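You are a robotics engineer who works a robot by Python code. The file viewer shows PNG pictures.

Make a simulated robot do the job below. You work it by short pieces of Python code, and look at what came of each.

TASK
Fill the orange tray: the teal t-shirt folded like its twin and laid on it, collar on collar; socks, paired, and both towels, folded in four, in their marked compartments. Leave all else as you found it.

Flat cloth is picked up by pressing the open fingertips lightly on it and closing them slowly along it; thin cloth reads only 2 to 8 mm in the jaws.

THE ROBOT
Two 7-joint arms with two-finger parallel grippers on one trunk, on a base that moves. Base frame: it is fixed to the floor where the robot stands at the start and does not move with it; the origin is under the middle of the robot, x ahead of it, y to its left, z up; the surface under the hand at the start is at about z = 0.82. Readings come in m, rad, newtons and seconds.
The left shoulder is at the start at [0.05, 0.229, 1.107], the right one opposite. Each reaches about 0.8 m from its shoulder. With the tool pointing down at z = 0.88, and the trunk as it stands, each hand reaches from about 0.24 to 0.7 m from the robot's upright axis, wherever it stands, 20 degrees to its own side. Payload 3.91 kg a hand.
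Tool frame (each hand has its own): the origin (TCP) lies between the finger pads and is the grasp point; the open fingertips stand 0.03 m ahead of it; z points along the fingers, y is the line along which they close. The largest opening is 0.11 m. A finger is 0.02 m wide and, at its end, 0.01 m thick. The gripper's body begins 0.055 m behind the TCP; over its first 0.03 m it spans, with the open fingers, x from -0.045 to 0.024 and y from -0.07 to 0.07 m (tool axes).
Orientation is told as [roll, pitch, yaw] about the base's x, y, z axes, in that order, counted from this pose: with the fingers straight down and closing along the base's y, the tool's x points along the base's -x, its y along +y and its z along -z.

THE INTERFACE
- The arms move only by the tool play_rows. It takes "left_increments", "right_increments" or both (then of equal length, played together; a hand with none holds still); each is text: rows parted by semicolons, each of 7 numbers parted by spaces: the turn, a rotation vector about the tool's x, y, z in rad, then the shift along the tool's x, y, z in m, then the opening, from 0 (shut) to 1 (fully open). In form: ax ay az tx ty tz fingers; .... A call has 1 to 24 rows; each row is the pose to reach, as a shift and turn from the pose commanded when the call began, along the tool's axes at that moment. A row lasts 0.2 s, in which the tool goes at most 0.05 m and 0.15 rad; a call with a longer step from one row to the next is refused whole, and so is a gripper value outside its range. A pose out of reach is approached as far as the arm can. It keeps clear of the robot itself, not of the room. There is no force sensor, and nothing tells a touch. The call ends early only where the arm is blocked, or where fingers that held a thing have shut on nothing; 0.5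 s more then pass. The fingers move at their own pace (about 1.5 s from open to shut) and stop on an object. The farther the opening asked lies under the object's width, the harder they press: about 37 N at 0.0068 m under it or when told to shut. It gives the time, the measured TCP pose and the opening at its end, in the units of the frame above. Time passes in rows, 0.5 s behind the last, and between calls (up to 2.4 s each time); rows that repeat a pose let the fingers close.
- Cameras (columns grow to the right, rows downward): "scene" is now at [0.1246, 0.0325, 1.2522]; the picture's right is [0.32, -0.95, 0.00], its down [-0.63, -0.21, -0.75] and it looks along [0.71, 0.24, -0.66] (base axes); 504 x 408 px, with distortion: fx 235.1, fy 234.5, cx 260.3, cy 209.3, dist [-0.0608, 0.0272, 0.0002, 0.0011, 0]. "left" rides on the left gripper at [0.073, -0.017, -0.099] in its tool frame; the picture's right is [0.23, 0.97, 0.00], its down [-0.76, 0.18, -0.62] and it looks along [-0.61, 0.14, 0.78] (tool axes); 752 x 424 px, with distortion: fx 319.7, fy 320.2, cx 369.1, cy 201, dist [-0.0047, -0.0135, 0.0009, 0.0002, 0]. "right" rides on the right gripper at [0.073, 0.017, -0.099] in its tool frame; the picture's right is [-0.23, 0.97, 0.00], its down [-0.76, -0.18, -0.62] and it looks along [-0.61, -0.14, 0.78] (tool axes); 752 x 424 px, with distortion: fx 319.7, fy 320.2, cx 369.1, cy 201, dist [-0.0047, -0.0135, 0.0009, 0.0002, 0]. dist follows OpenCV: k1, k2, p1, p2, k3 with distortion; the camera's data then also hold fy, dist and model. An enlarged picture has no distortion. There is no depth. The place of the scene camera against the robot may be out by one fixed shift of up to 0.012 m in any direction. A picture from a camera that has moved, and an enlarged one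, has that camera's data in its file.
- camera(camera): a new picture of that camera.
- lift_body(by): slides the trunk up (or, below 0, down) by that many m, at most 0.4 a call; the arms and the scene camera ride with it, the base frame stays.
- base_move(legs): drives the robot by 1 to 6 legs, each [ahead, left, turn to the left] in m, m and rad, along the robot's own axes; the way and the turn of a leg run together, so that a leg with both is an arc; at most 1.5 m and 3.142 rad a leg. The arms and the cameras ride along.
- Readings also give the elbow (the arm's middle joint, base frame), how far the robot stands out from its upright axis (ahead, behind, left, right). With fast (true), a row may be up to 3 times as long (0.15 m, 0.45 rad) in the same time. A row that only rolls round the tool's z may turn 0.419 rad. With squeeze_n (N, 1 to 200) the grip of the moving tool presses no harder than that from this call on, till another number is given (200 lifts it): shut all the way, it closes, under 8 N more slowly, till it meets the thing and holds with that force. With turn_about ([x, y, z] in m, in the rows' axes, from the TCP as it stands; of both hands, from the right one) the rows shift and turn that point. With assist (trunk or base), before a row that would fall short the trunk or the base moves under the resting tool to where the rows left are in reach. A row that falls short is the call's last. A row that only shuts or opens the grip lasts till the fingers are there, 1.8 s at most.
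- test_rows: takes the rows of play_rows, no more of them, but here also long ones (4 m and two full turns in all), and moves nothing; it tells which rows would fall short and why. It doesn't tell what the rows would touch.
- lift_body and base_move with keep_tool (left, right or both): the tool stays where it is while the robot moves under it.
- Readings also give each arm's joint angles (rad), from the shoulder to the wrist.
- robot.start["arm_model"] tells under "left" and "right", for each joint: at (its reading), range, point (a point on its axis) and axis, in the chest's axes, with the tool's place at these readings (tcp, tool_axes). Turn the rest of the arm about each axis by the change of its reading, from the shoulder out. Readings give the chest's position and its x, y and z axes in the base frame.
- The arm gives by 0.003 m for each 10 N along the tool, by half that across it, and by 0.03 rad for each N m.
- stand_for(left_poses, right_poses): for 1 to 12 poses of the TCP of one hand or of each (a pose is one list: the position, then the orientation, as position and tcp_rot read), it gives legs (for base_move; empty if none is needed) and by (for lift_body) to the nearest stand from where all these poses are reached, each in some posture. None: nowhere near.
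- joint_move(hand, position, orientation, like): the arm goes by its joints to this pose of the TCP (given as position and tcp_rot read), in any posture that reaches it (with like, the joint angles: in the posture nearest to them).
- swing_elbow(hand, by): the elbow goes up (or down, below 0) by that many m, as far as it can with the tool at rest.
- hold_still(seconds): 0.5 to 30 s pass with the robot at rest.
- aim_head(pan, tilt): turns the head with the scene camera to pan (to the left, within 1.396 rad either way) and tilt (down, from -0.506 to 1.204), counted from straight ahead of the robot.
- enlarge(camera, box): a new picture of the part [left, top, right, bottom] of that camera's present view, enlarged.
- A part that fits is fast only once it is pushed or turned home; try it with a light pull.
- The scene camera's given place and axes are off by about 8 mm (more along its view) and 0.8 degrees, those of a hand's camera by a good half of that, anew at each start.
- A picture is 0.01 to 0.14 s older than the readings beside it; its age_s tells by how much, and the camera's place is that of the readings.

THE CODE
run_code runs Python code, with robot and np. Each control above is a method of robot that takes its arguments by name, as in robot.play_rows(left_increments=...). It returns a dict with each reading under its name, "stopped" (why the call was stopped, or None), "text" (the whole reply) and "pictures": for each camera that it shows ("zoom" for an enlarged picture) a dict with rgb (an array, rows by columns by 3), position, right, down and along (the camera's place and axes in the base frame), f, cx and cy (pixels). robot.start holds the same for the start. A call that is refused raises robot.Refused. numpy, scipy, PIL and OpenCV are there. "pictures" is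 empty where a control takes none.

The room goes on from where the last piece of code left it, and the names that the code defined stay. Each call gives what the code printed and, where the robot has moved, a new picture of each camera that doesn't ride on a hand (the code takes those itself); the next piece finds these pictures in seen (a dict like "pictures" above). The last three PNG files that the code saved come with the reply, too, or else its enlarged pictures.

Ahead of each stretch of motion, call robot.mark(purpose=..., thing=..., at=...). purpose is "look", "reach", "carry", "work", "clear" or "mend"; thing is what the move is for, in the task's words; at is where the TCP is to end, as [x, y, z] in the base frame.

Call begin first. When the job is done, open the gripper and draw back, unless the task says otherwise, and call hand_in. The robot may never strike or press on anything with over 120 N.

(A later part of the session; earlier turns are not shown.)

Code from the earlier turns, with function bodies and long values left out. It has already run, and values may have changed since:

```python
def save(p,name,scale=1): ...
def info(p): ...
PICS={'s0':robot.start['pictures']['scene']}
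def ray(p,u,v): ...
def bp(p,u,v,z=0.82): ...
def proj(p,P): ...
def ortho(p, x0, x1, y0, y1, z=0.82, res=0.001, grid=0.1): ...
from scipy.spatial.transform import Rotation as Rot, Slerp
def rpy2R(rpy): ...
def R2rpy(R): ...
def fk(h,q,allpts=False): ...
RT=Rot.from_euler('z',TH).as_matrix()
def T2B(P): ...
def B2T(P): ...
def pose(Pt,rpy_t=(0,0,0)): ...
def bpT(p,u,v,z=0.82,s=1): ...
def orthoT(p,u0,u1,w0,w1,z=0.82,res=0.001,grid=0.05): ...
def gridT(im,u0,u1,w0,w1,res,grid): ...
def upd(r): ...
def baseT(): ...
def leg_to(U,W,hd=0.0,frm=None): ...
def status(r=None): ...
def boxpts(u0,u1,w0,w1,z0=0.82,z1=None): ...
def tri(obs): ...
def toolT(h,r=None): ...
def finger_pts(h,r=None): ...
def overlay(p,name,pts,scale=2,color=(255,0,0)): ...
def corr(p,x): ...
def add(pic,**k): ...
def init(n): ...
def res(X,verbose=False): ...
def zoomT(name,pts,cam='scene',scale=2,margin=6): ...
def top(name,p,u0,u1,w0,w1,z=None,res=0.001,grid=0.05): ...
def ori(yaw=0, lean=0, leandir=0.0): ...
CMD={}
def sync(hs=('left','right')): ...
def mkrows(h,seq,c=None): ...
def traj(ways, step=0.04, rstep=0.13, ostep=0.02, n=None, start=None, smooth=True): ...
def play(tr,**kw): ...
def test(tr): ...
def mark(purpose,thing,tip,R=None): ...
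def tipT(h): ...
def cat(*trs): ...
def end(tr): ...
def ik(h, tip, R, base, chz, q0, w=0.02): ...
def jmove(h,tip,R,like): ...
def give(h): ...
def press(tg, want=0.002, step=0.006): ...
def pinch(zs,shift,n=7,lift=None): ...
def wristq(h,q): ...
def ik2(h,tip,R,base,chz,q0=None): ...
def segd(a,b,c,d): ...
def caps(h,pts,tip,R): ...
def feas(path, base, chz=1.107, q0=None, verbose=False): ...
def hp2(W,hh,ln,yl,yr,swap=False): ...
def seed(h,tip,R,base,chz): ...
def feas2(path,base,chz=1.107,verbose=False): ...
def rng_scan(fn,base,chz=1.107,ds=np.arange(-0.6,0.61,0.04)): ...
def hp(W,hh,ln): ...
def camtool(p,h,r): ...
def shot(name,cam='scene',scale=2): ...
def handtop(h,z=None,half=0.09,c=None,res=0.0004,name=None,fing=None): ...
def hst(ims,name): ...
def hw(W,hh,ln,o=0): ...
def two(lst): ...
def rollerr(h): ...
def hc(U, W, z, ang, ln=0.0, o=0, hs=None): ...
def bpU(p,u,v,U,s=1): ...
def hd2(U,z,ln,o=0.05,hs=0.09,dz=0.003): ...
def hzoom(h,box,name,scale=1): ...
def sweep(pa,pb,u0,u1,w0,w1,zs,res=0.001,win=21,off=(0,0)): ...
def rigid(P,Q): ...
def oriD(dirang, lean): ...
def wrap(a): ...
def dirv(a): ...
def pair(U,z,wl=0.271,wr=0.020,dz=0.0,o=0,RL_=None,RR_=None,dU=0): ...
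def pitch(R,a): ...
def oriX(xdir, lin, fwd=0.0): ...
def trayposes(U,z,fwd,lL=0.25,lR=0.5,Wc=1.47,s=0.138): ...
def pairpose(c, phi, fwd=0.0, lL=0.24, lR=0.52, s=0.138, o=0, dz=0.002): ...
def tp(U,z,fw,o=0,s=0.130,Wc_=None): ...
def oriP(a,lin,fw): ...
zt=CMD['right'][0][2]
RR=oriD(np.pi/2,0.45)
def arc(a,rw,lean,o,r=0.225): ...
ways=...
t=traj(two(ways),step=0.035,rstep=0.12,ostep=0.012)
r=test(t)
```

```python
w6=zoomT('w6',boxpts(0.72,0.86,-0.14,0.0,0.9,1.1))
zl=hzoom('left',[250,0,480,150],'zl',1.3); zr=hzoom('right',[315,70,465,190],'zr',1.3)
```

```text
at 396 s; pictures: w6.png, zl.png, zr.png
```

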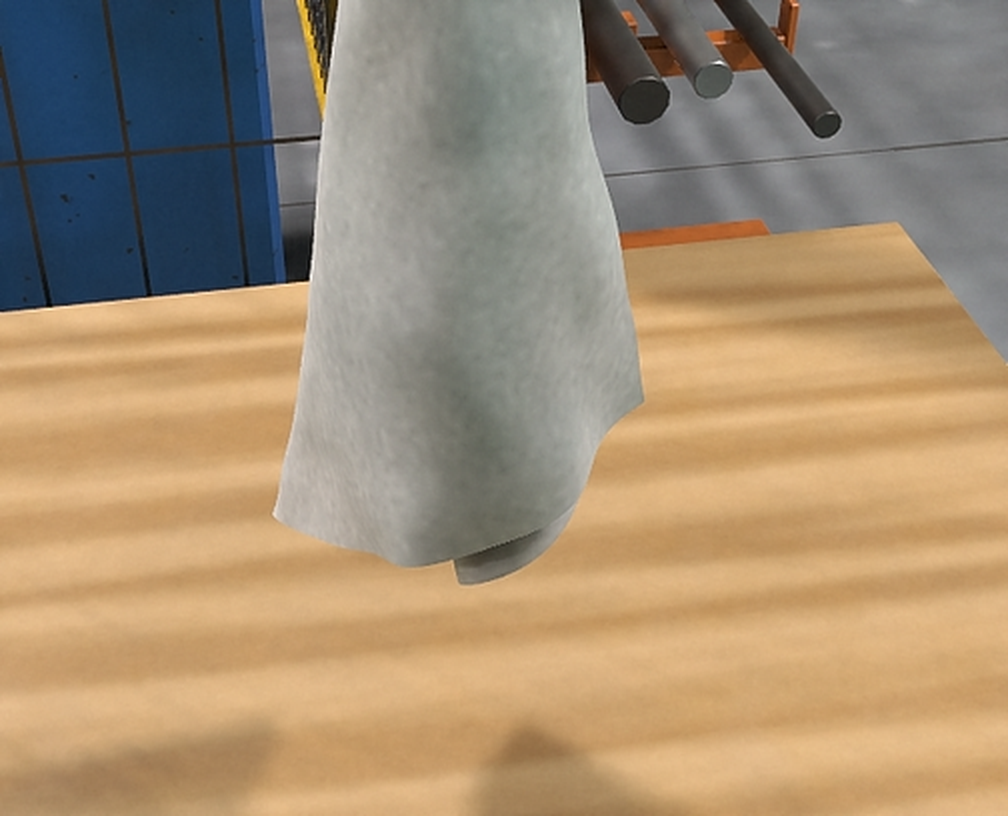

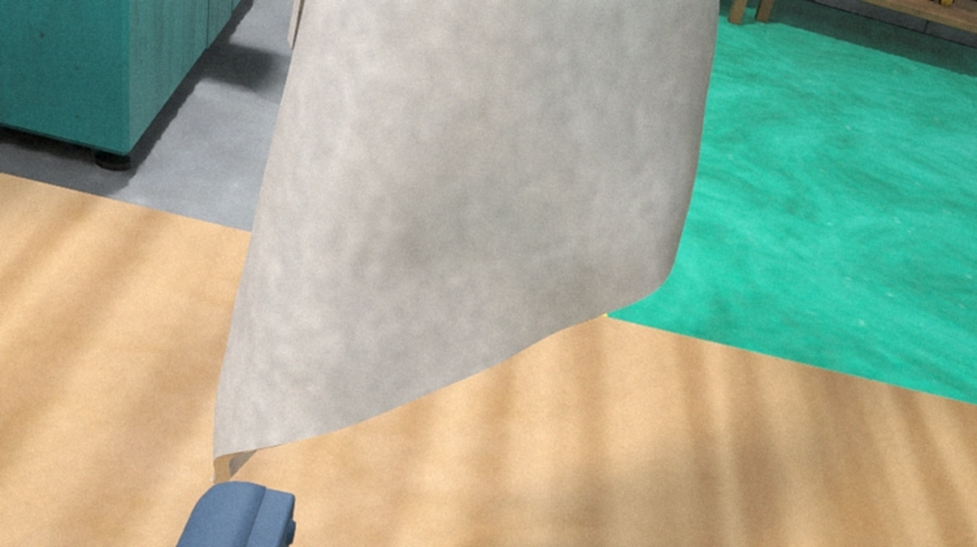

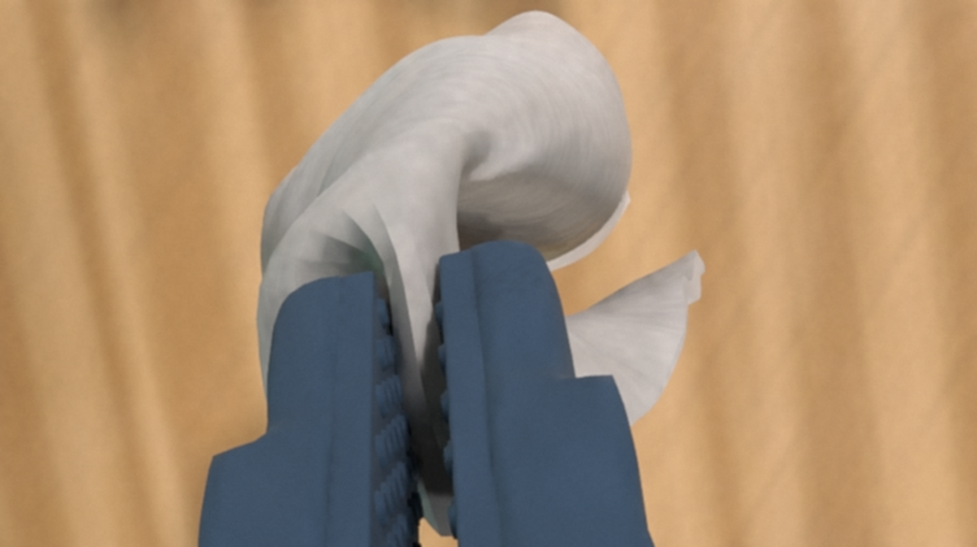

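```python
for U in (0.75,0.78,0.81): print(U,[np.round(bpU(w6,u,v,U,2),3) for u,v in ((643,402),(274,515),(470,583),(410,567))])
print(tri([(w6,274,515,2),(zl,214,457,1.3)]), tri([(w6,410,567,2),(zl,665,285,1.3)]))
print('W3?',tri([(zr,698,262,1.3),(zl,292,45,1.3)]))
print(CMD['right'][0])
b=baseT()
def rollz(R,a): return R@Rot.from_rotvec([0,0,a]).as_matrix()
for z in (1.268,1.22):
  for lean in (0.45,0.2,0.0):
    path=[{'right':([0.77,-0.07,z],rollz(oriD(np.pi/2,0.45+(lean-0.45)*k/6),2.7*k/6))} for k in range(7)]
    print(z,lean,feas2(path,b,1.187))
print(rollz(oriD(np.pi/2,0),1.0)[:,0].round(2))
```

```text
0.75 [array([ 0.75 , -0.116,  1.026]), array([0.75 , 0.005, 0.998]), array([ 0.75 , -0.059,  0.955]), array([ 0.75 , -0.038,  0.966])]
0.78 [array([ 0.78 , -0.126,  1.001]), array([0.78 , 0.005, 0.97 ]), array([ 0.78 , -0.064,  0.923]), array([ 0.78 , -0.042,  0.936])]
0.81 [array([ 0.81 , -0.136,  0.975]), array([0.81 , 0.005, 0.942]), array([ 0.81 , -0.07 ,  0.892]), array([ 0.81 , -0.046,  0.905])]
(array([0.8219, 0.0015, 0.9429]), array([0.0092, 0.0092])) (array([ 0.7172, -0.0354,  1.0051]), array([0.0042, 0.0042]))
W3? (array([ 0.8248, -0.0714,  1.0305]), array([0.0016, 0.0016]))
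[ 0.77       -0.07        1.26784762]
1.268 0.45 (np.float64(0.0), np.float64(0.25), np.float64(0.28))
1.268 0.2 (np.float64(0.0), np.float64(0.11), np.float64(0.253))
1.268 0.0 (np.float64(0.0004), np.float64(0.01), np.float64(0.23))
1.22 0.45 (np.float64(0.0), np.float64(0.35), np.float64(0.297))
1.22 0.2 (np.float64(0.0), np.float64(0.2), np.float64(0.274))
1.22 0.0 (np.float64(0.0), np.float64(0.09), np.float64(0.254))
[0.84 0.54 0.  ]
at 396 s; pictures: none, as the robot has not moved
```

```python
N=14; ROLL=2.95
s_=0.5-0.5*np.cos(np.linspace(0,np.pi,N+1))[1:]
rows=[(np.array([0.77,-0.07,1.268-0.015*s]),rollz(oriD(np.pi/2,0.45-0.15*s),ROLL*s),0) for s in s_]
# rows that are not pure rolls may turn 0.15 rad at most
N=24; s_=np.linspace(0,1,N+1)[1:]
rows=[(np.array([0.77,-0.07,1.268-0.015*s]),rollz(oriD(np.pi/2,0.45-0.15*s),ROLL*s),0) for s in s_]
t={'right':rows}; r=test(t)
if 'every row' in r['text']:
    mark('mend','white towel',*rows[-1][:2]); play(t); status()
    shot('s109','scene',2); shot('hl','left',1); shot('hr','right',1)
```

```text
test 24 : every row is in reach
rows 24 err {'right': [0.0006, -0.0002, 0.002]} open {'right': 0.005}
t=401.0 stopped=None base=[0.244 0.034 0.007] chestz=1.1882
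 left: T=[0.7694 0.1804 1.0455] rpyT=[0.049 1.447 1.619] open=0.0446 elbowT=[0.483 0.457 1.043] q=[0.866, 0.726, -0.771, 1.326, -0.737, 1.243, -1.391]
 right: T=[ 0.7706 -0.0792  1.2836] rpyT=[-0.061 -0.298  1.775] open=0.005 elbowT=[ 0.542 -0.292  1.347] q=[2.147, 0.377, -1.679, 0.991, -0.927, 1.749, 2.11]
at 402 s; pictures: scene, s109.png, hl.png, hr.png
```

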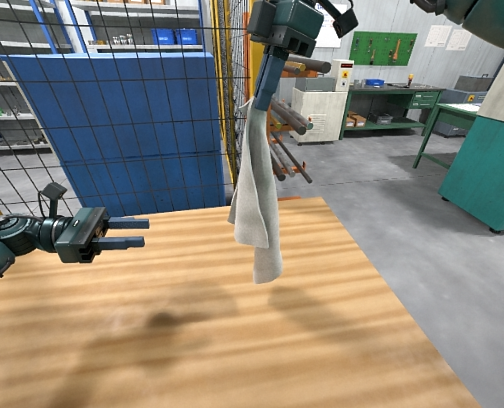

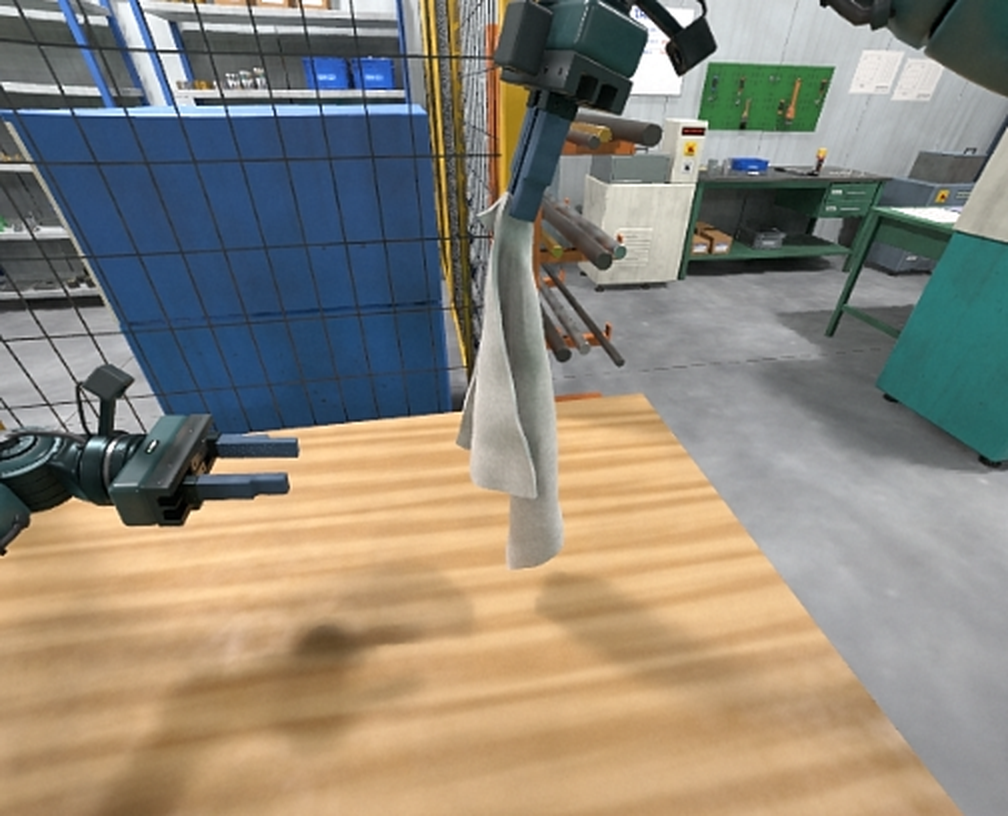

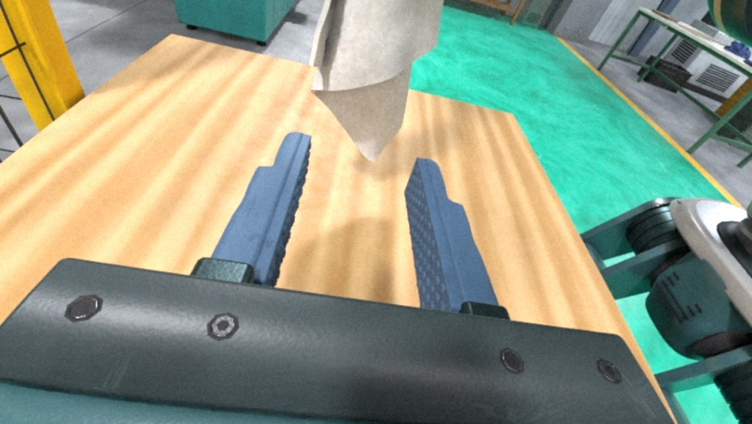

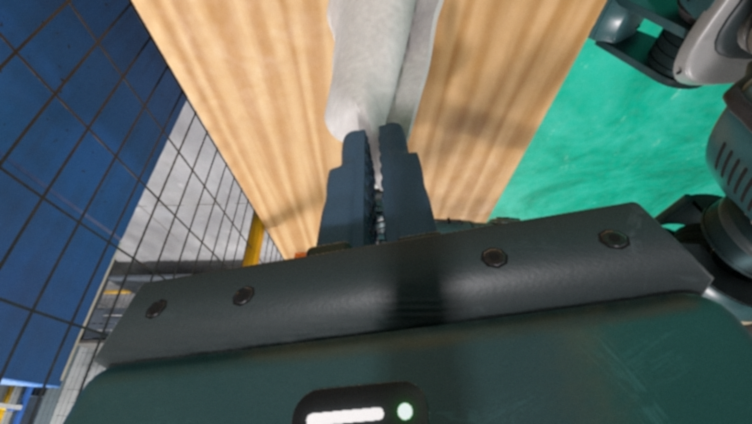

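```python
w7=zoomT('w7',boxpts(0.73,0.84,-0.11,0.02,0.92,1.12))
zl=hzoom('left',[270,0,470,130],'zl',1.3)
w8=zoomT('w8',boxpts(0.74,0.80,-0.11,-0.01,1.10,1.28))
```

```text
at 404 s; pictures: w7.png, zl.png, w8.png
```

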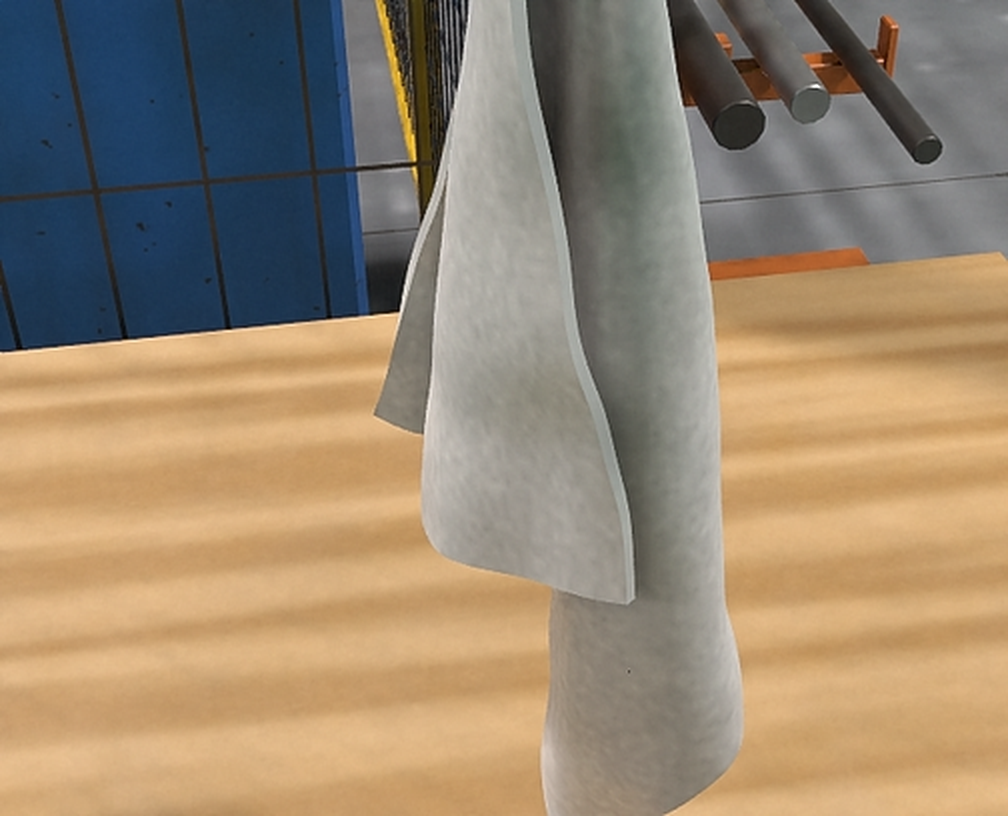

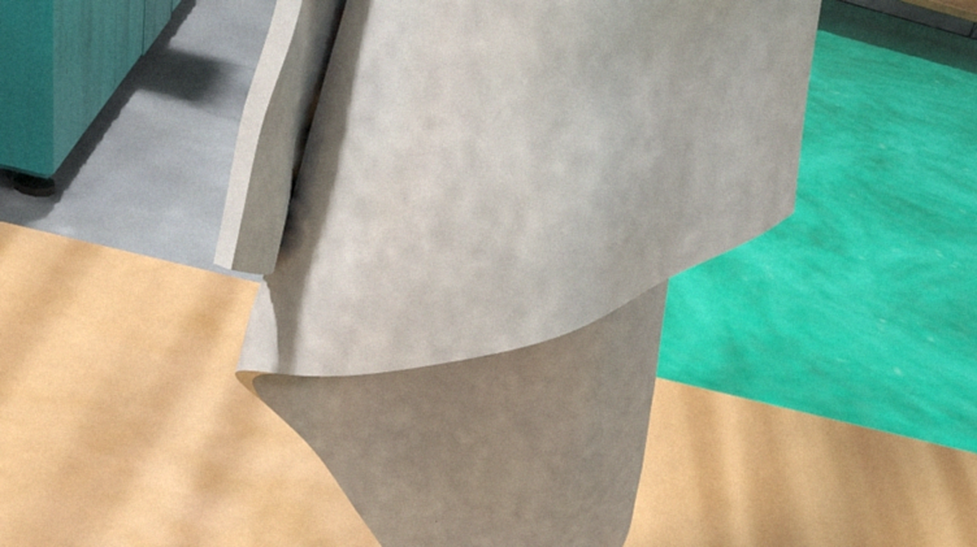

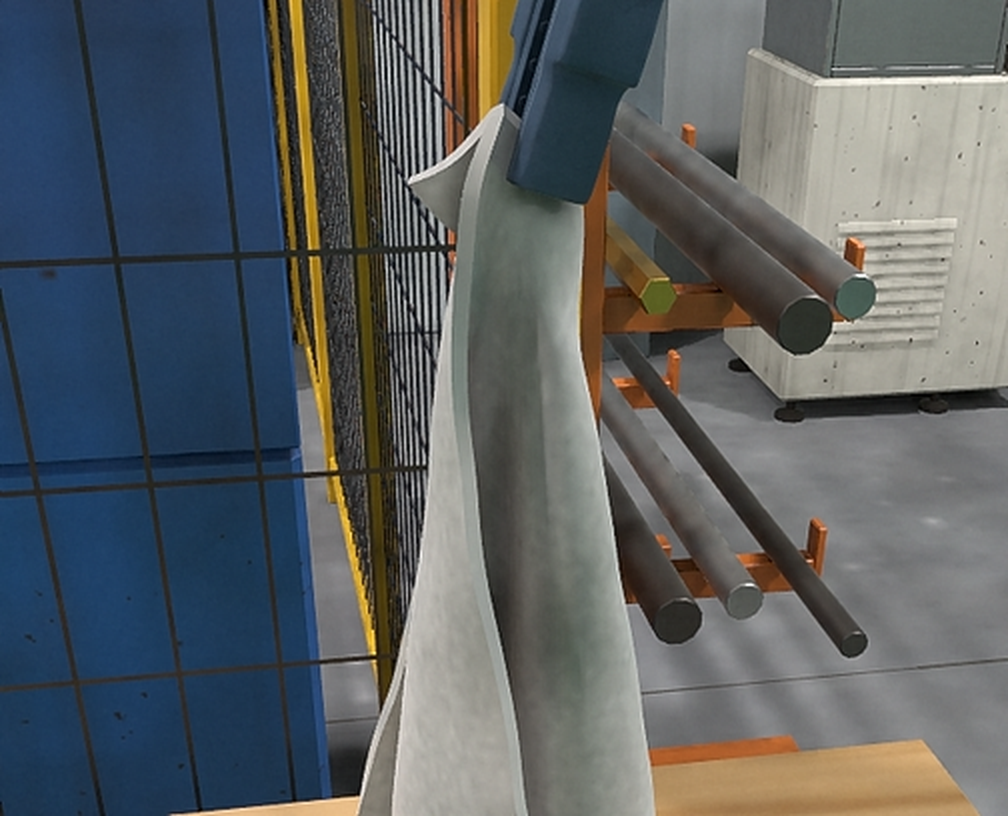

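```python
print('W1',tri([(w7,374,414,2),(zl,222,266,1.3)]))
print('W1 edge up',tri([(w7,405,290,2),(zl,252,100,1.3)]))
print('W3',tri([(w7,632,602,2),(zl,795,212,1.3)]))
print('lobe',tri([(w7,432,548,2),(zl,520,350,1.3)]), tri([(w7,422,505,2),(zl,400,372,1.3)]))
print('lowest',tri([(PICS['s109'],511,568,2),(PICS['hl'],373,162,1)]))
print(B2T(np.array(zl['position'])), B2T(np.array(w7['position'])))
def bpW(p,u,v,Wv,s=1):
    if s!=1: u=(u+0.5)/s-0.5; v=(v+0.5)/s-0.5
    d=RT.T@ray(p,u,v); o=B2T(np.array(p['position'])); return o+d*(Wv-o[1])/d[1]
for Wv in (-0.01,-0.03,-0.05,-0.07): print(Wv,[bpW(zl,u,v,Wv,1.3).round(3) for u,v in ((222,266),(272,274),(240,372),(283,245))])
for U in (0.78,0.80,0.82): print(U,[np.round(bpU(w7,u,v,U,2),3) for u,v in ((374,414),(423,434),(403,300),(445,185))])
```

```text
W1 (array([ 0.8156, -0.007 ,  1.0067]), array([0.0042, 0.0042]))
W1 edge up (array([ 0.8193, -0.019 ,  1.0429]), array([0.0051, 0.0051]))
W3 (array([ 0.6913, -0.0696,  1.0259]), array([0.0032, 0.0032]))
lobe (array([ 0.7519, -0.0194,  0.9996]), array([0.0033, 0.0033])) (array([ 0.7783, -0.018 ,  0.9912]), array([0.0006, 0.0006]))
lowest (array([ 0.7271, -0.0572,  0.8798]), array([0.0036, 0.0036]))
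[0.78368334 0.26240011 1.13080465] [0.38766975 0.0069319  1.33617699]
-0.01 [array([ 0.818, -0.01 ,  1.009]), array([ 0.808, -0.01 ,  1.01 ]), array([ 0.812, -0.01 ,  0.987]), array([ 0.807, -0.01 ,  1.016])]
-0.03 [array([ 0.821, -0.03 ,  1.   ]), array([ 0.81 , -0.03 ,  1.001]), array([ 0.815, -0.03 ,  0.977]), array([ 0.808, -0.03 ,  1.008])]
-0.05 [array([ 0.823, -0.05 ,  0.991]), array([ 0.812, -0.05 ,  0.992]), array([ 0.817, -0.05 ,  0.966]), array([ 0.81 , -0.05 ,  0.999])]
-0.07 [array([ 0.826, -0.07 ,  0.982]), array([ 0.814, -0.07 ,  0.983]), array([ 0.819, -0.07 ,  0.956]), array([ 0.812, -0.07 ,  0.991])]
0.78 [array([ 0.78 , -0.005,  1.029]), array([ 0.78 , -0.02 ,  1.019]), array([ 0.78 , -0.017,  1.072]), array([ 0.78 , -0.031,  1.11 ])]
0.8 [array([ 0.8  , -0.006,  1.014]), array([ 0.8  , -0.021,  1.003]), array([ 0.8  , -0.018,  1.058]), array([ 0.8  , -0.033,  1.098])]
0.82 [array([ 0.82 , -0.006,  0.998]), array([ 0.82 , -0.023,  0.987]), array([ 0.82 , -0.019,  1.045]), array([ 0.82 , -0.035,  1.087])]
at 404 s; pictures: none, as the robot has not moved
```

```python
RL=oriD(-np.pi/2-0.05,1.55)
pre=np.array([0.823,0.018,1.02])
t=traj({'left':[(np.array([0.812,0.07,1.026]),oriD(-np.pi/2-0.03,1.52),0.03),(pre,RL,0.024)]},step=[0.035,0.02])
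r=test(t)
if 'every row' in r['text']:
    mark('reach','white towel',[0.82,-0.033,1.018],RL); play(t); status()
    zl=hzoom('left',[270,30,470,200],'zl',1.3); w7=zoomT('w7',boxpts(0.76,0.85,-0.08,0.06,0.96,1.08))
```

```text
test 6 : every row is in reach
rows 6 err {'left': [-0.0011, 0.0007, 0.0013]} open {'left': 0.0256}
t=405.6 stopped=None base=[0.244 0.034 0.007] chestz=1.1882
 left: T=[0.8235 0.0486 1.022 ] rpyT=[0.01  1.548 1.528] open=0.0256 elbowT=[0.55  0.337 1.034] q=[0.99, 0.293, -0.834, 0.901, -0.791, 1.244, -1.541]
 right: T=[ 0.7707 -0.079   1.2835] rpyT=[-0.061 -0.298  1.776] open=0.005 elbowT=[ 0.542 -0.292  1.347] q=[2.145, 0.375, -1.679, 0.993, -0.927, 1.749, 2.11]
at 406 s; pictures: scene, zl.png, w7.png
```

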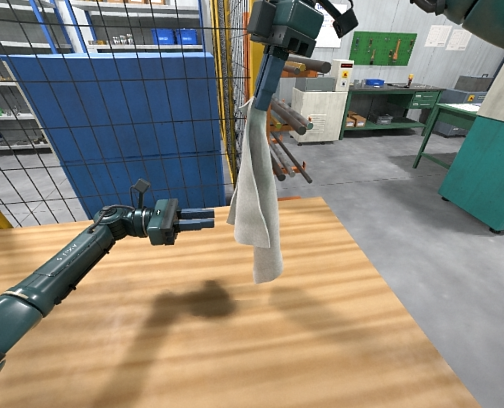

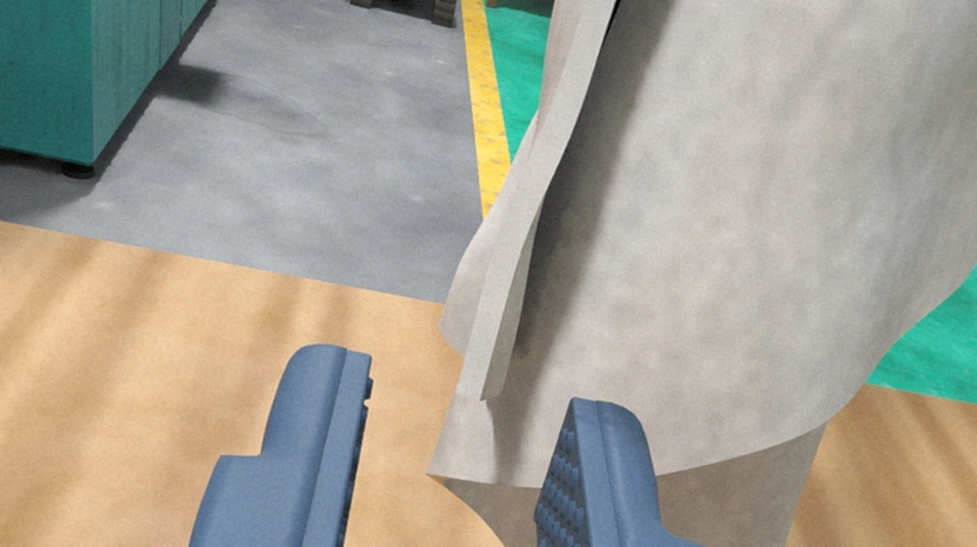

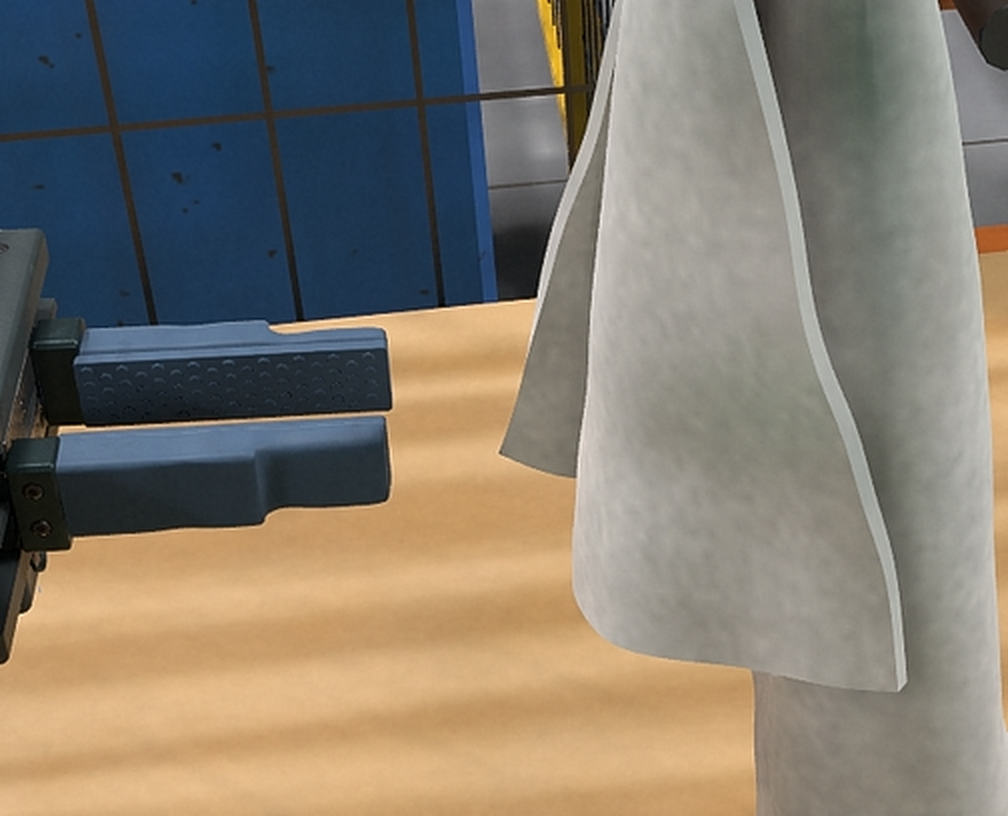

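```python
print(bpW(zl,472,398,-0.007,1.3).round(4),bpW(zl,495,290,-0.014,1.3).round(4),bpW(zl,540,170,-0.022,1.3).round(4),tipT('left').round(4))
g=np.array([0.8235,-0.034,1.019])
t=traj({'left':[(np.array([0.8245,-0.008,1.019]),RL,0.022),(g,RL,0.021)]},step=0.013)
play(t)
zl=hzoom('left',[270,30,470,200],'zl',1.3); w7=zoomT('w7',boxpts(0.76,0.85,-0.08,0.06,0.96,1.08))
```

```text
[ 0.8172 -0.007   1.0115] [ 0.8168 -0.014   1.0277] [ 0.8133 -0.022   1.0451] [0.8219 0.0187 1.0213]
rows 5 err {'left': [-0.0016, 0.0001, 0.0016]} open {'left': 0.0227}
at 408 s; pictures: scene, zl.png, w7.png
```

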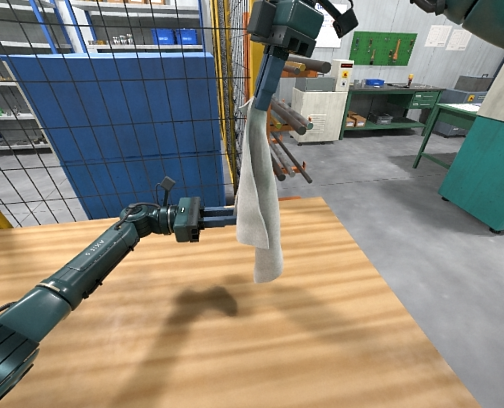

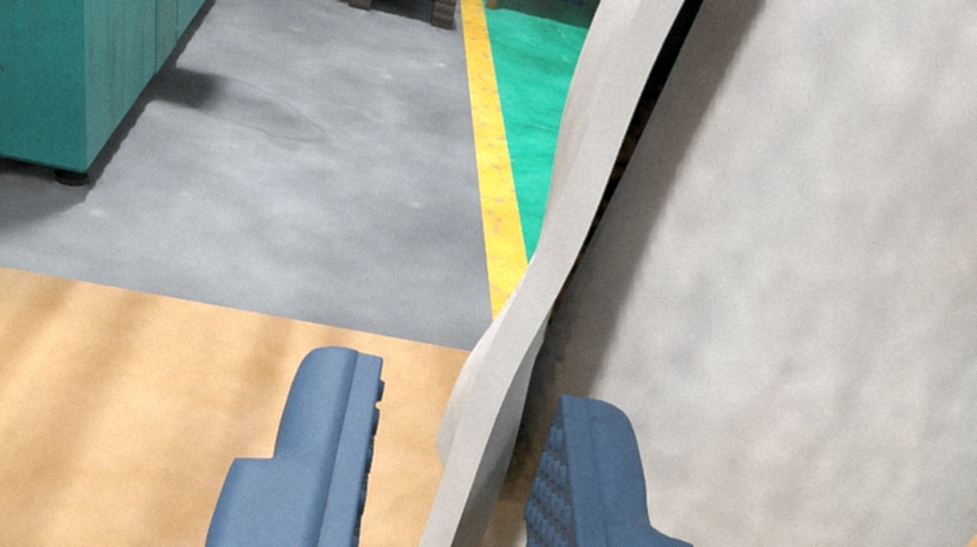

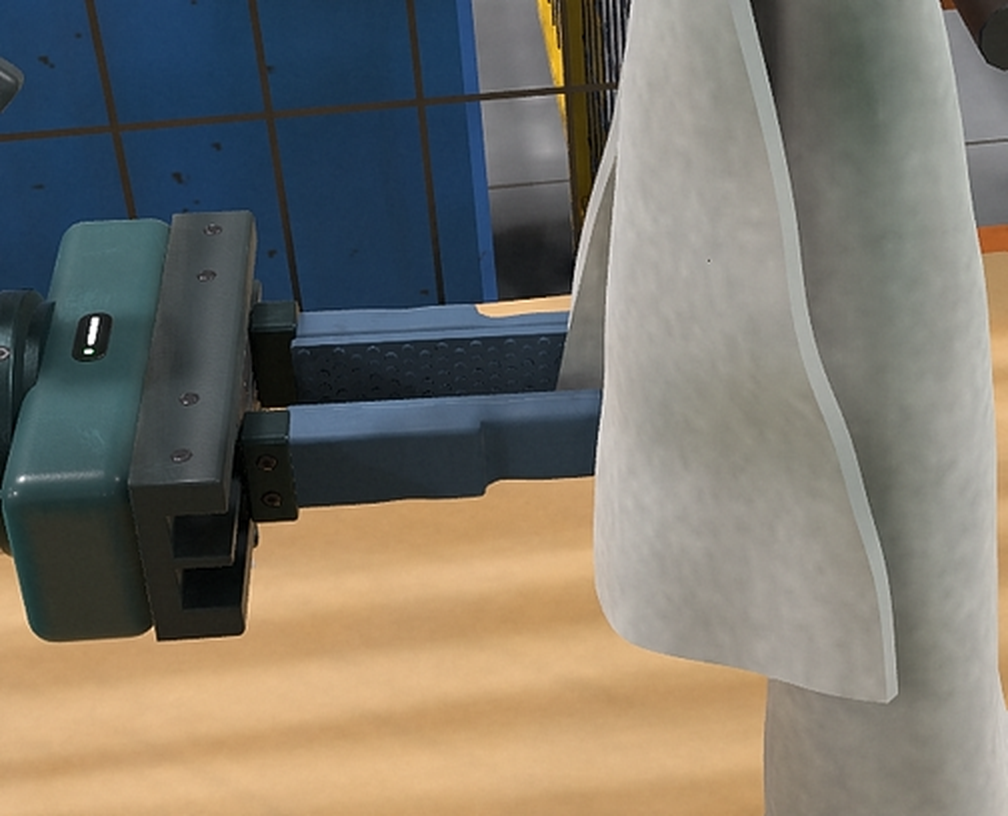

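```python
t=traj({'left':[(g+[-0.008,-0.004,0],RL,0)]},n=3)
E=end(t); t=cat(t,traj({'left':[E['left']]},n=1,start=E),traj({'left':[(np.array([0.805,0.02,1.035]),oriD(-np.pi/2,1.4),0)]},step=0.02,start=E))
mark('work','white towel',[0.805,0.02,1.035],oriD(-np.pi/2,1.4))
play(t); status()
zl=hzoom('left',[270,30,470,200],'zl',1.3); zoomT('w7',boxpts(0.72,0.85,-0.12,0.08,0.9,1.28))
```

```text
rows 8 err {'left': [-0.0019, 0.0002, 0.0015]} open {'left': 0.0025}
t=410.5 stopped=None base=[0.244 0.034 0.007] chestz=1.1871
 left: T=[0.8032 0.0498 1.0416] rpyT=[-0.006  1.4    1.563] open=0.0025 elbowT=[0.54  0.38  1.047] q=[1.019, 0.447, -0.941, 1.203, -0.867, 1.058, -1.325]
 right: T=[ 0.7707 -0.0792  1.2834] rpyT=[-0.061 -0.298  1.775] open=0.005 elbowT=[ 0.542 -0.292  1.347] q=[2.147, 0.374, -1.679, 0.988, -0.927, 1.752, 2.108]
at 412 s; pictures: scene, zl.png, w7.png
```

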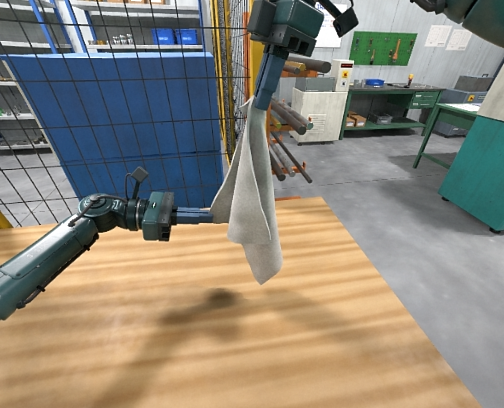

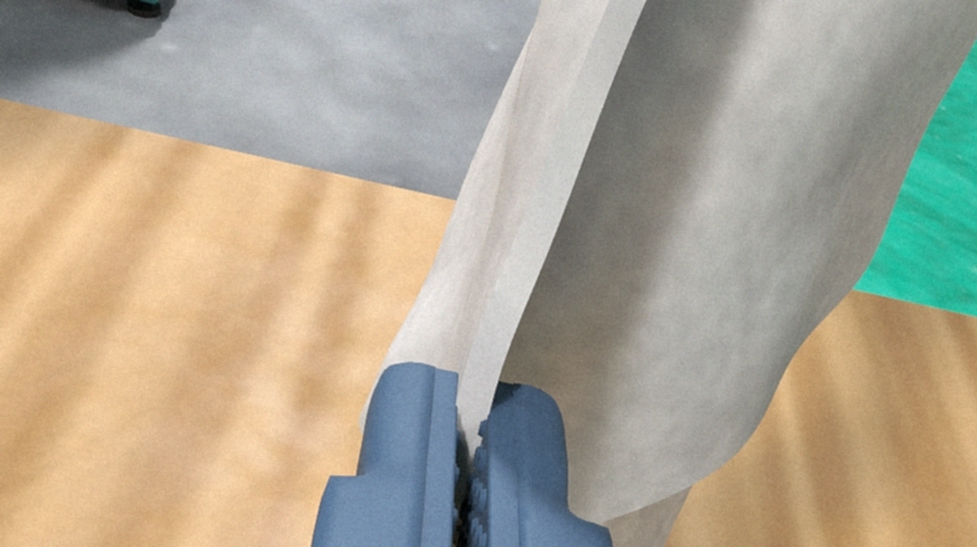

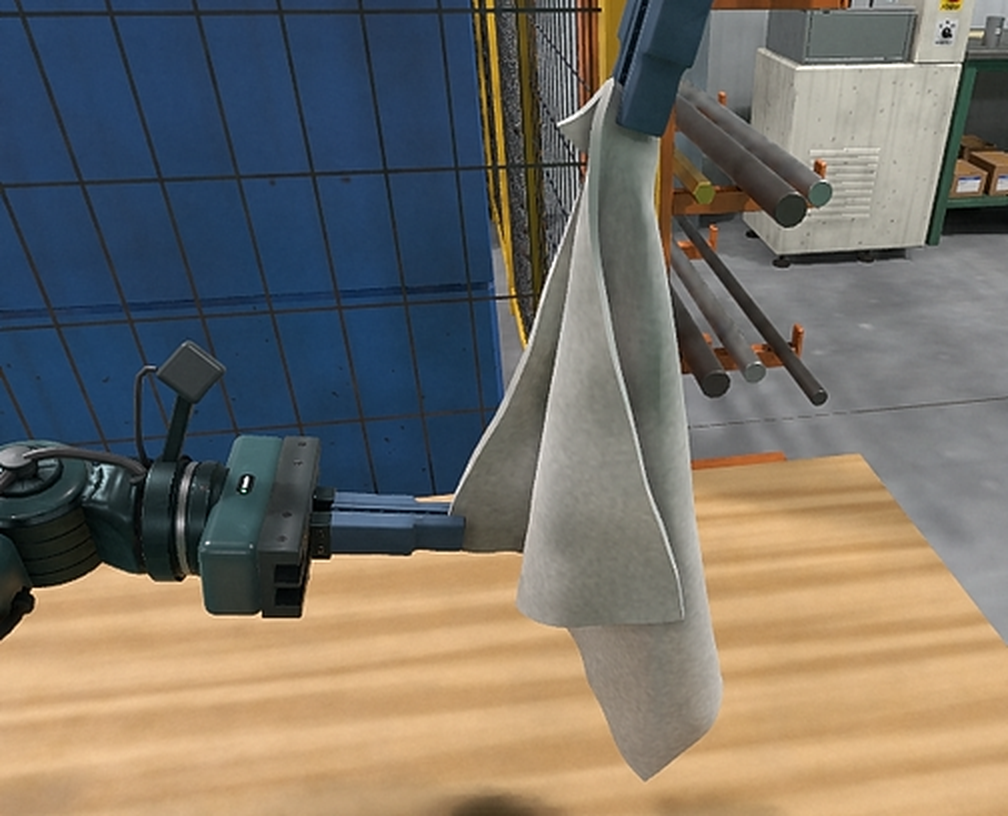

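```python
L0=CMD['left'][0].copy(); R0_=CMD['right'][0].copy()
N=24; rowsL=[]; rowsR=[]
a0=np.arctan2(R0_[2]-L0[2],L0[1]-R0_[1]); r0=np.hypot(R0_[2]-L0[2],L0[1]-R0_[1]); c0=(L0+R0_)/2; c1=np.array([0.78,0.034,1.125]); dU0=L0[0]-R0_[0]
for k in range(1,N+1):
    s=k/N; e=0.5-0.5*np.cos(np.pi*s)
    a=a0*(1-e); r_=r0+(0.232-r0)*s-0.012*np.sin(np.pi*s); c=c0+(c1-c0)*e
    d=np.array([dU0*(1-e),r_*np.cos(a),-r_*np.sin(a)])/2
    rowsL.append((c+d,oriD(-np.pi/2,1.4+(0.36-1.4)*e),0)); rowsR.append((c-d,rollz(oriD(np.pi/2,0.30+0.12*s),ROLL*(1-s)),0))
t={'left':rowsL,'right':rowsR}
print(feas2([{h:t[h][i][:2] for h in t} for i in range(N)],baseT(),1.187))
r=test(t)
if 'every row' in r['text']:
    mark('work','white towel',*rowsL[-1][:2]); play(t); status()
    shot('s110','scene',2); shot('hl','left',1); shot('hr','right',1)
```

```text
(np.float64(0.0002), np.float64(0.18), np.float64(0.137))
test 24 : every row is in reach
rows 24 err {'left': [-0.0008, 0.0009, 0.0018], 'right': [0.0002, -0.0, 0.0013]} open {'left': 0.0025, 'right': 0.0047}
t=418.8 stopped=None base=[0.244 0.034 0.007] chestz=1.1879
 left: T=[0.7792 0.1615 1.1549] rpyT=[0.    0.361 1.568] open=0.0025 elbowT=[0.561 0.407 1.228] q=[1.695, 0.553, -1.295, 1.297, -1.297, 1.67, -0.754]
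 right: T=[ 0.7802 -0.0944  1.1536] rpyT=[-0.     0.424 -1.571] open=0.0047 elbowT=[ 0.558 -0.353  1.234] q=[1.728, 0.588, -1.372, 1.312, -1.208, 1.581, -0.77]
at 419 s; pictures: scene, s110.png, hl.png, hr.png
```

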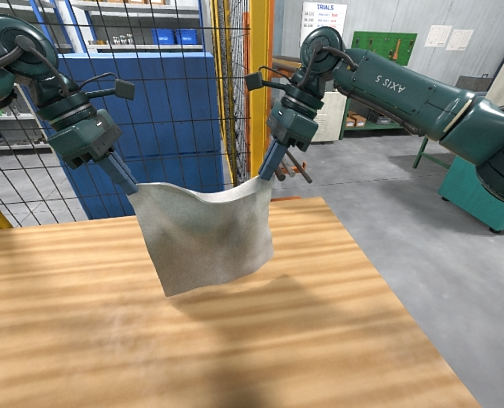

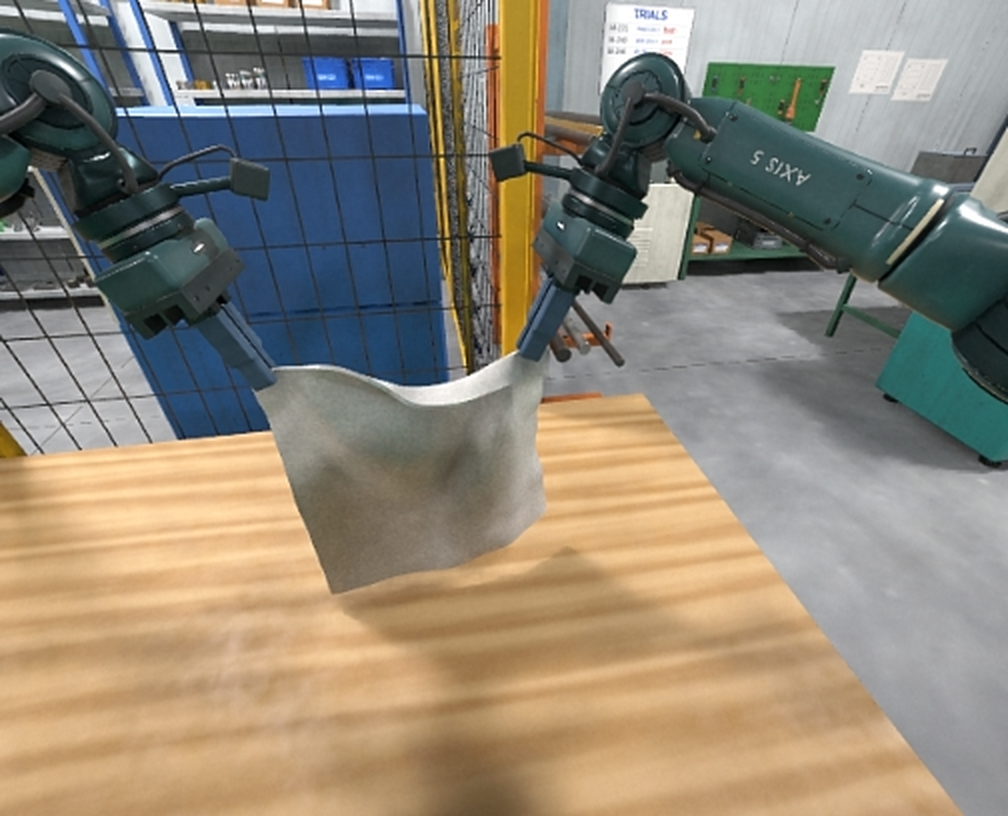

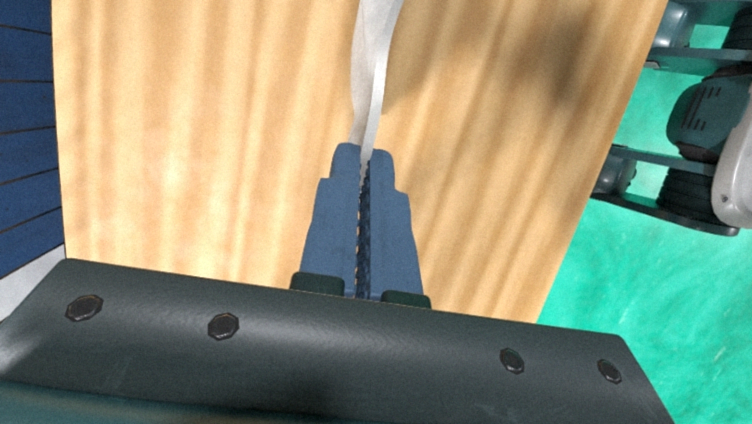

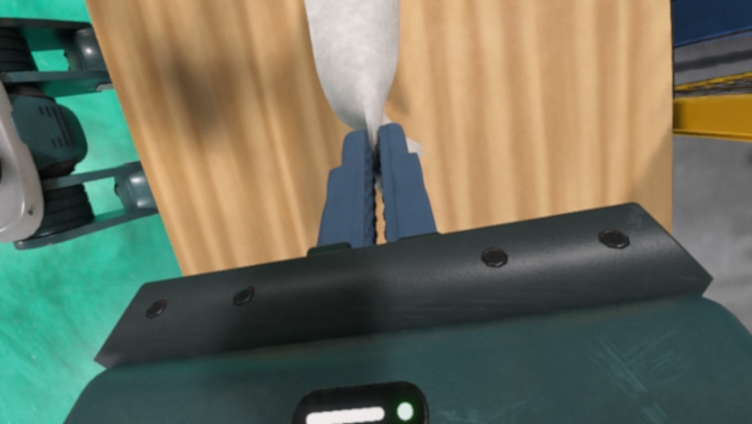

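```python
w9=zoomT('w9',boxpts(0.76,0.80,-0.12,0.18,0.83,1.16))
p=PICS['s110']
for nm,(u,v) in dict(TL=(256,392),TR=(543,360),BL=(331,593),BR=(546,510),mid=(425,403)).items(): print(nm,np.round(bpU(p,u,v,0.78,2),3))
print('BR',tri([(p,546,510,2),(PICS['hr'],423,150,1)]))
```

```text
TL [0.78  0.168 1.112]
TR [ 0.78  -0.098  1.118]
BL [0.78  0.169 0.808]
BR [ 0.78  -0.11   0.907]
mid [0.78  0.02  1.082]
BR (array([ 0.8135, -0.1176,  0.8704]), array([0.002, 0.002]))
at 419 s; pictures: w9.png
```

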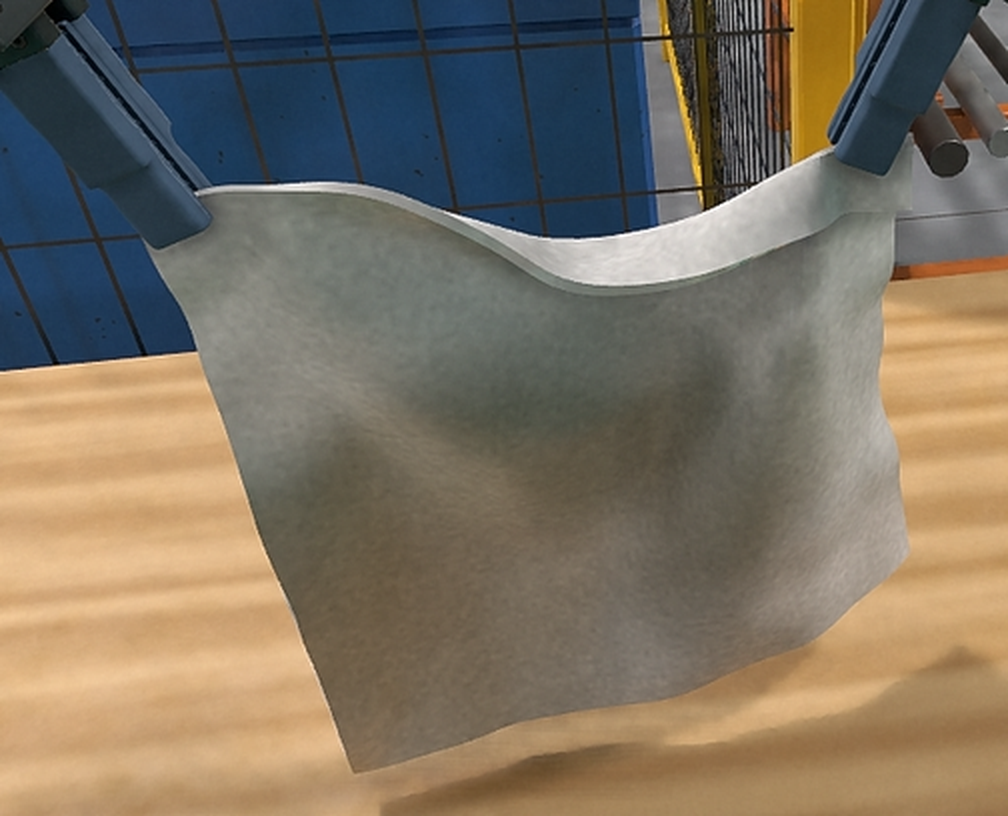

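```python
RL=oriD(-np.pi/2,0.36); RR=oriD(np.pi/2,0.42)
t=traj({'left':[(np.array([0.795,0.163,1.142]),RL,0)],'right':[(np.array([0.785,-0.094,1.114]),RR,0)]},step=0.012)
play(t)
p=shot('s110','scene',0); w9=zoomT('w9',boxpts(0.76,0.80,-0.12,0.18,0.83,1.16)); shot('hl','left',1); shot('hr','right',1)
```

```text
rows 3 err {'left': [-0.0009, 0.0005, 0.0015], 'right': [0.0008, 0.0007, 0.0013]} open {'left': 0.0025, 'right': 0.005}
at 422 s; pictures: scene, w9.png, hl.png, hr.png
```

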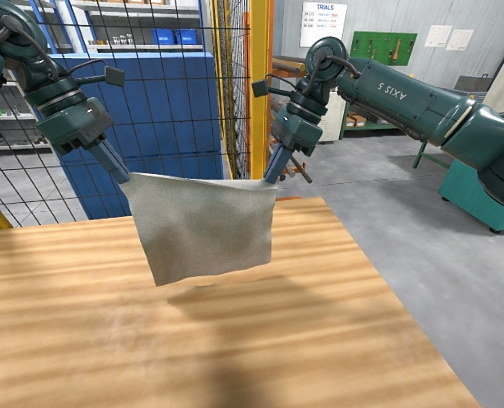

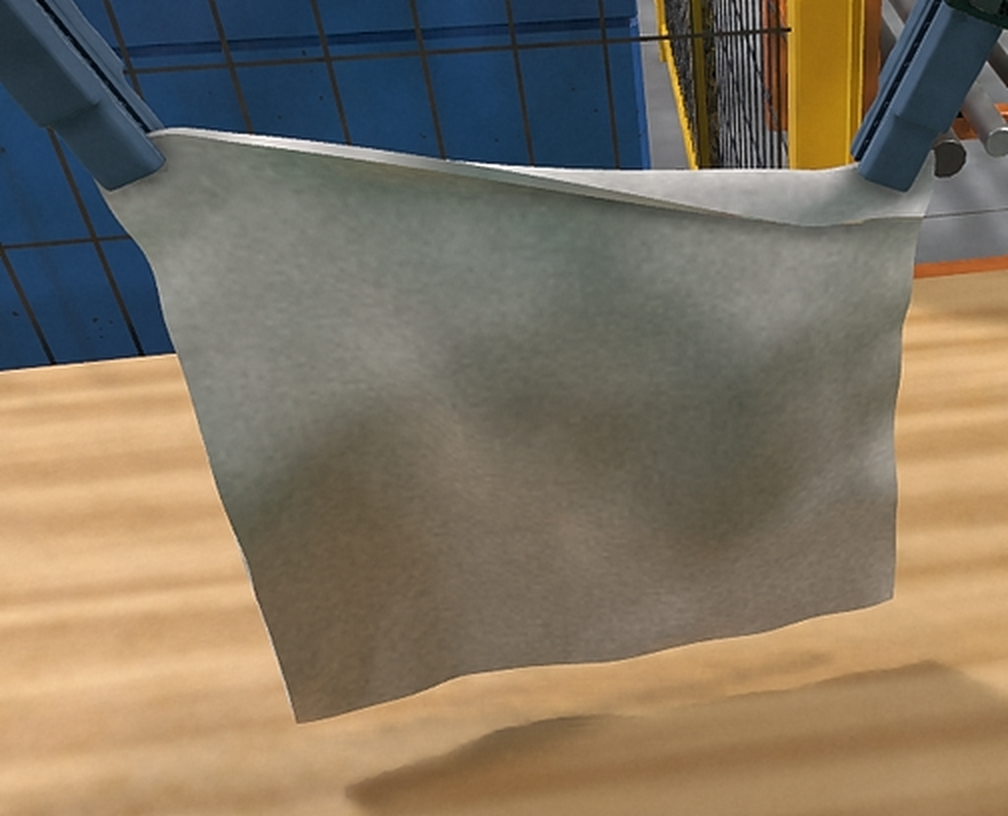

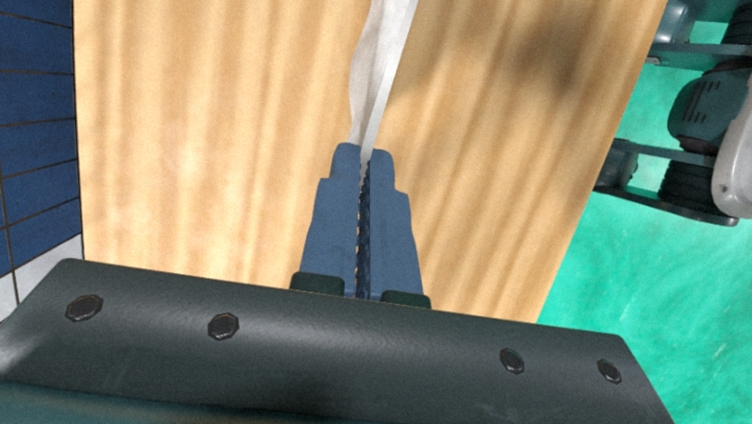

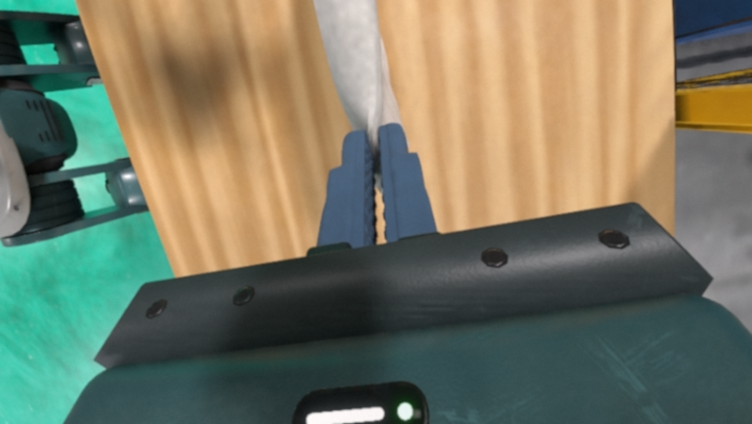

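```python
def pw(U,z,dz=0.028,dU=0.008,wl=0.163,wr=-0.094,RL_=None,RR_=None,o=0): return ((np.array([U+dU,wl,z+dz]),RL if RL_ is None else RL_,o),(np.array([U,wr,z]),RR if RR_ is None else RR_,o))
ways=[pw(0.783,1.098),pw(0.758,1.069),pw(0.712,1.04),pw(0.60,0.94)]
t=traj(two(ways),step=[0.016,0.018,0.022,0.026]); r=test(t)
if 'every row' in r['text']:
    mark('work','white towel',*ways[-1][0][:2]); play(t); status()
    shot('s111','scene',2); shot('hl','left',1); shot('hr','right',1)
```

```text
test 12 : every row is in reach
rows 12 err {'left': [-0.0015, 0.0012, 0.0015], 'right': [0.0008, 0.0012, 0.0011]} open {'left': 0.0025, 'right': 0.0047}
t=425.4 stopped=None base=[0.244 0.034 0.007] chestz=1.1876
 left: T=[0.6066 0.1747 0.9976] rpyT=[0.002 0.358 1.57 ] open=0.0025 elbowT=[0.473 0.51  1.155] q=[1.379, 0.995, -1.395, 2.183, -1.506, 1.314, -0.412]
 right: T=[ 0.6009 -0.1053  0.9684] rpyT=[-0.004  0.429 -1.575] open=0.0047 elbowT=[ 0.467 -0.453  1.157] q=[1.391, 1.03, -1.538, 2.201, -1.536, 1.136, -0.436]
at 426 s; pictures: scene, s111.png, hl.png, hr.png
```

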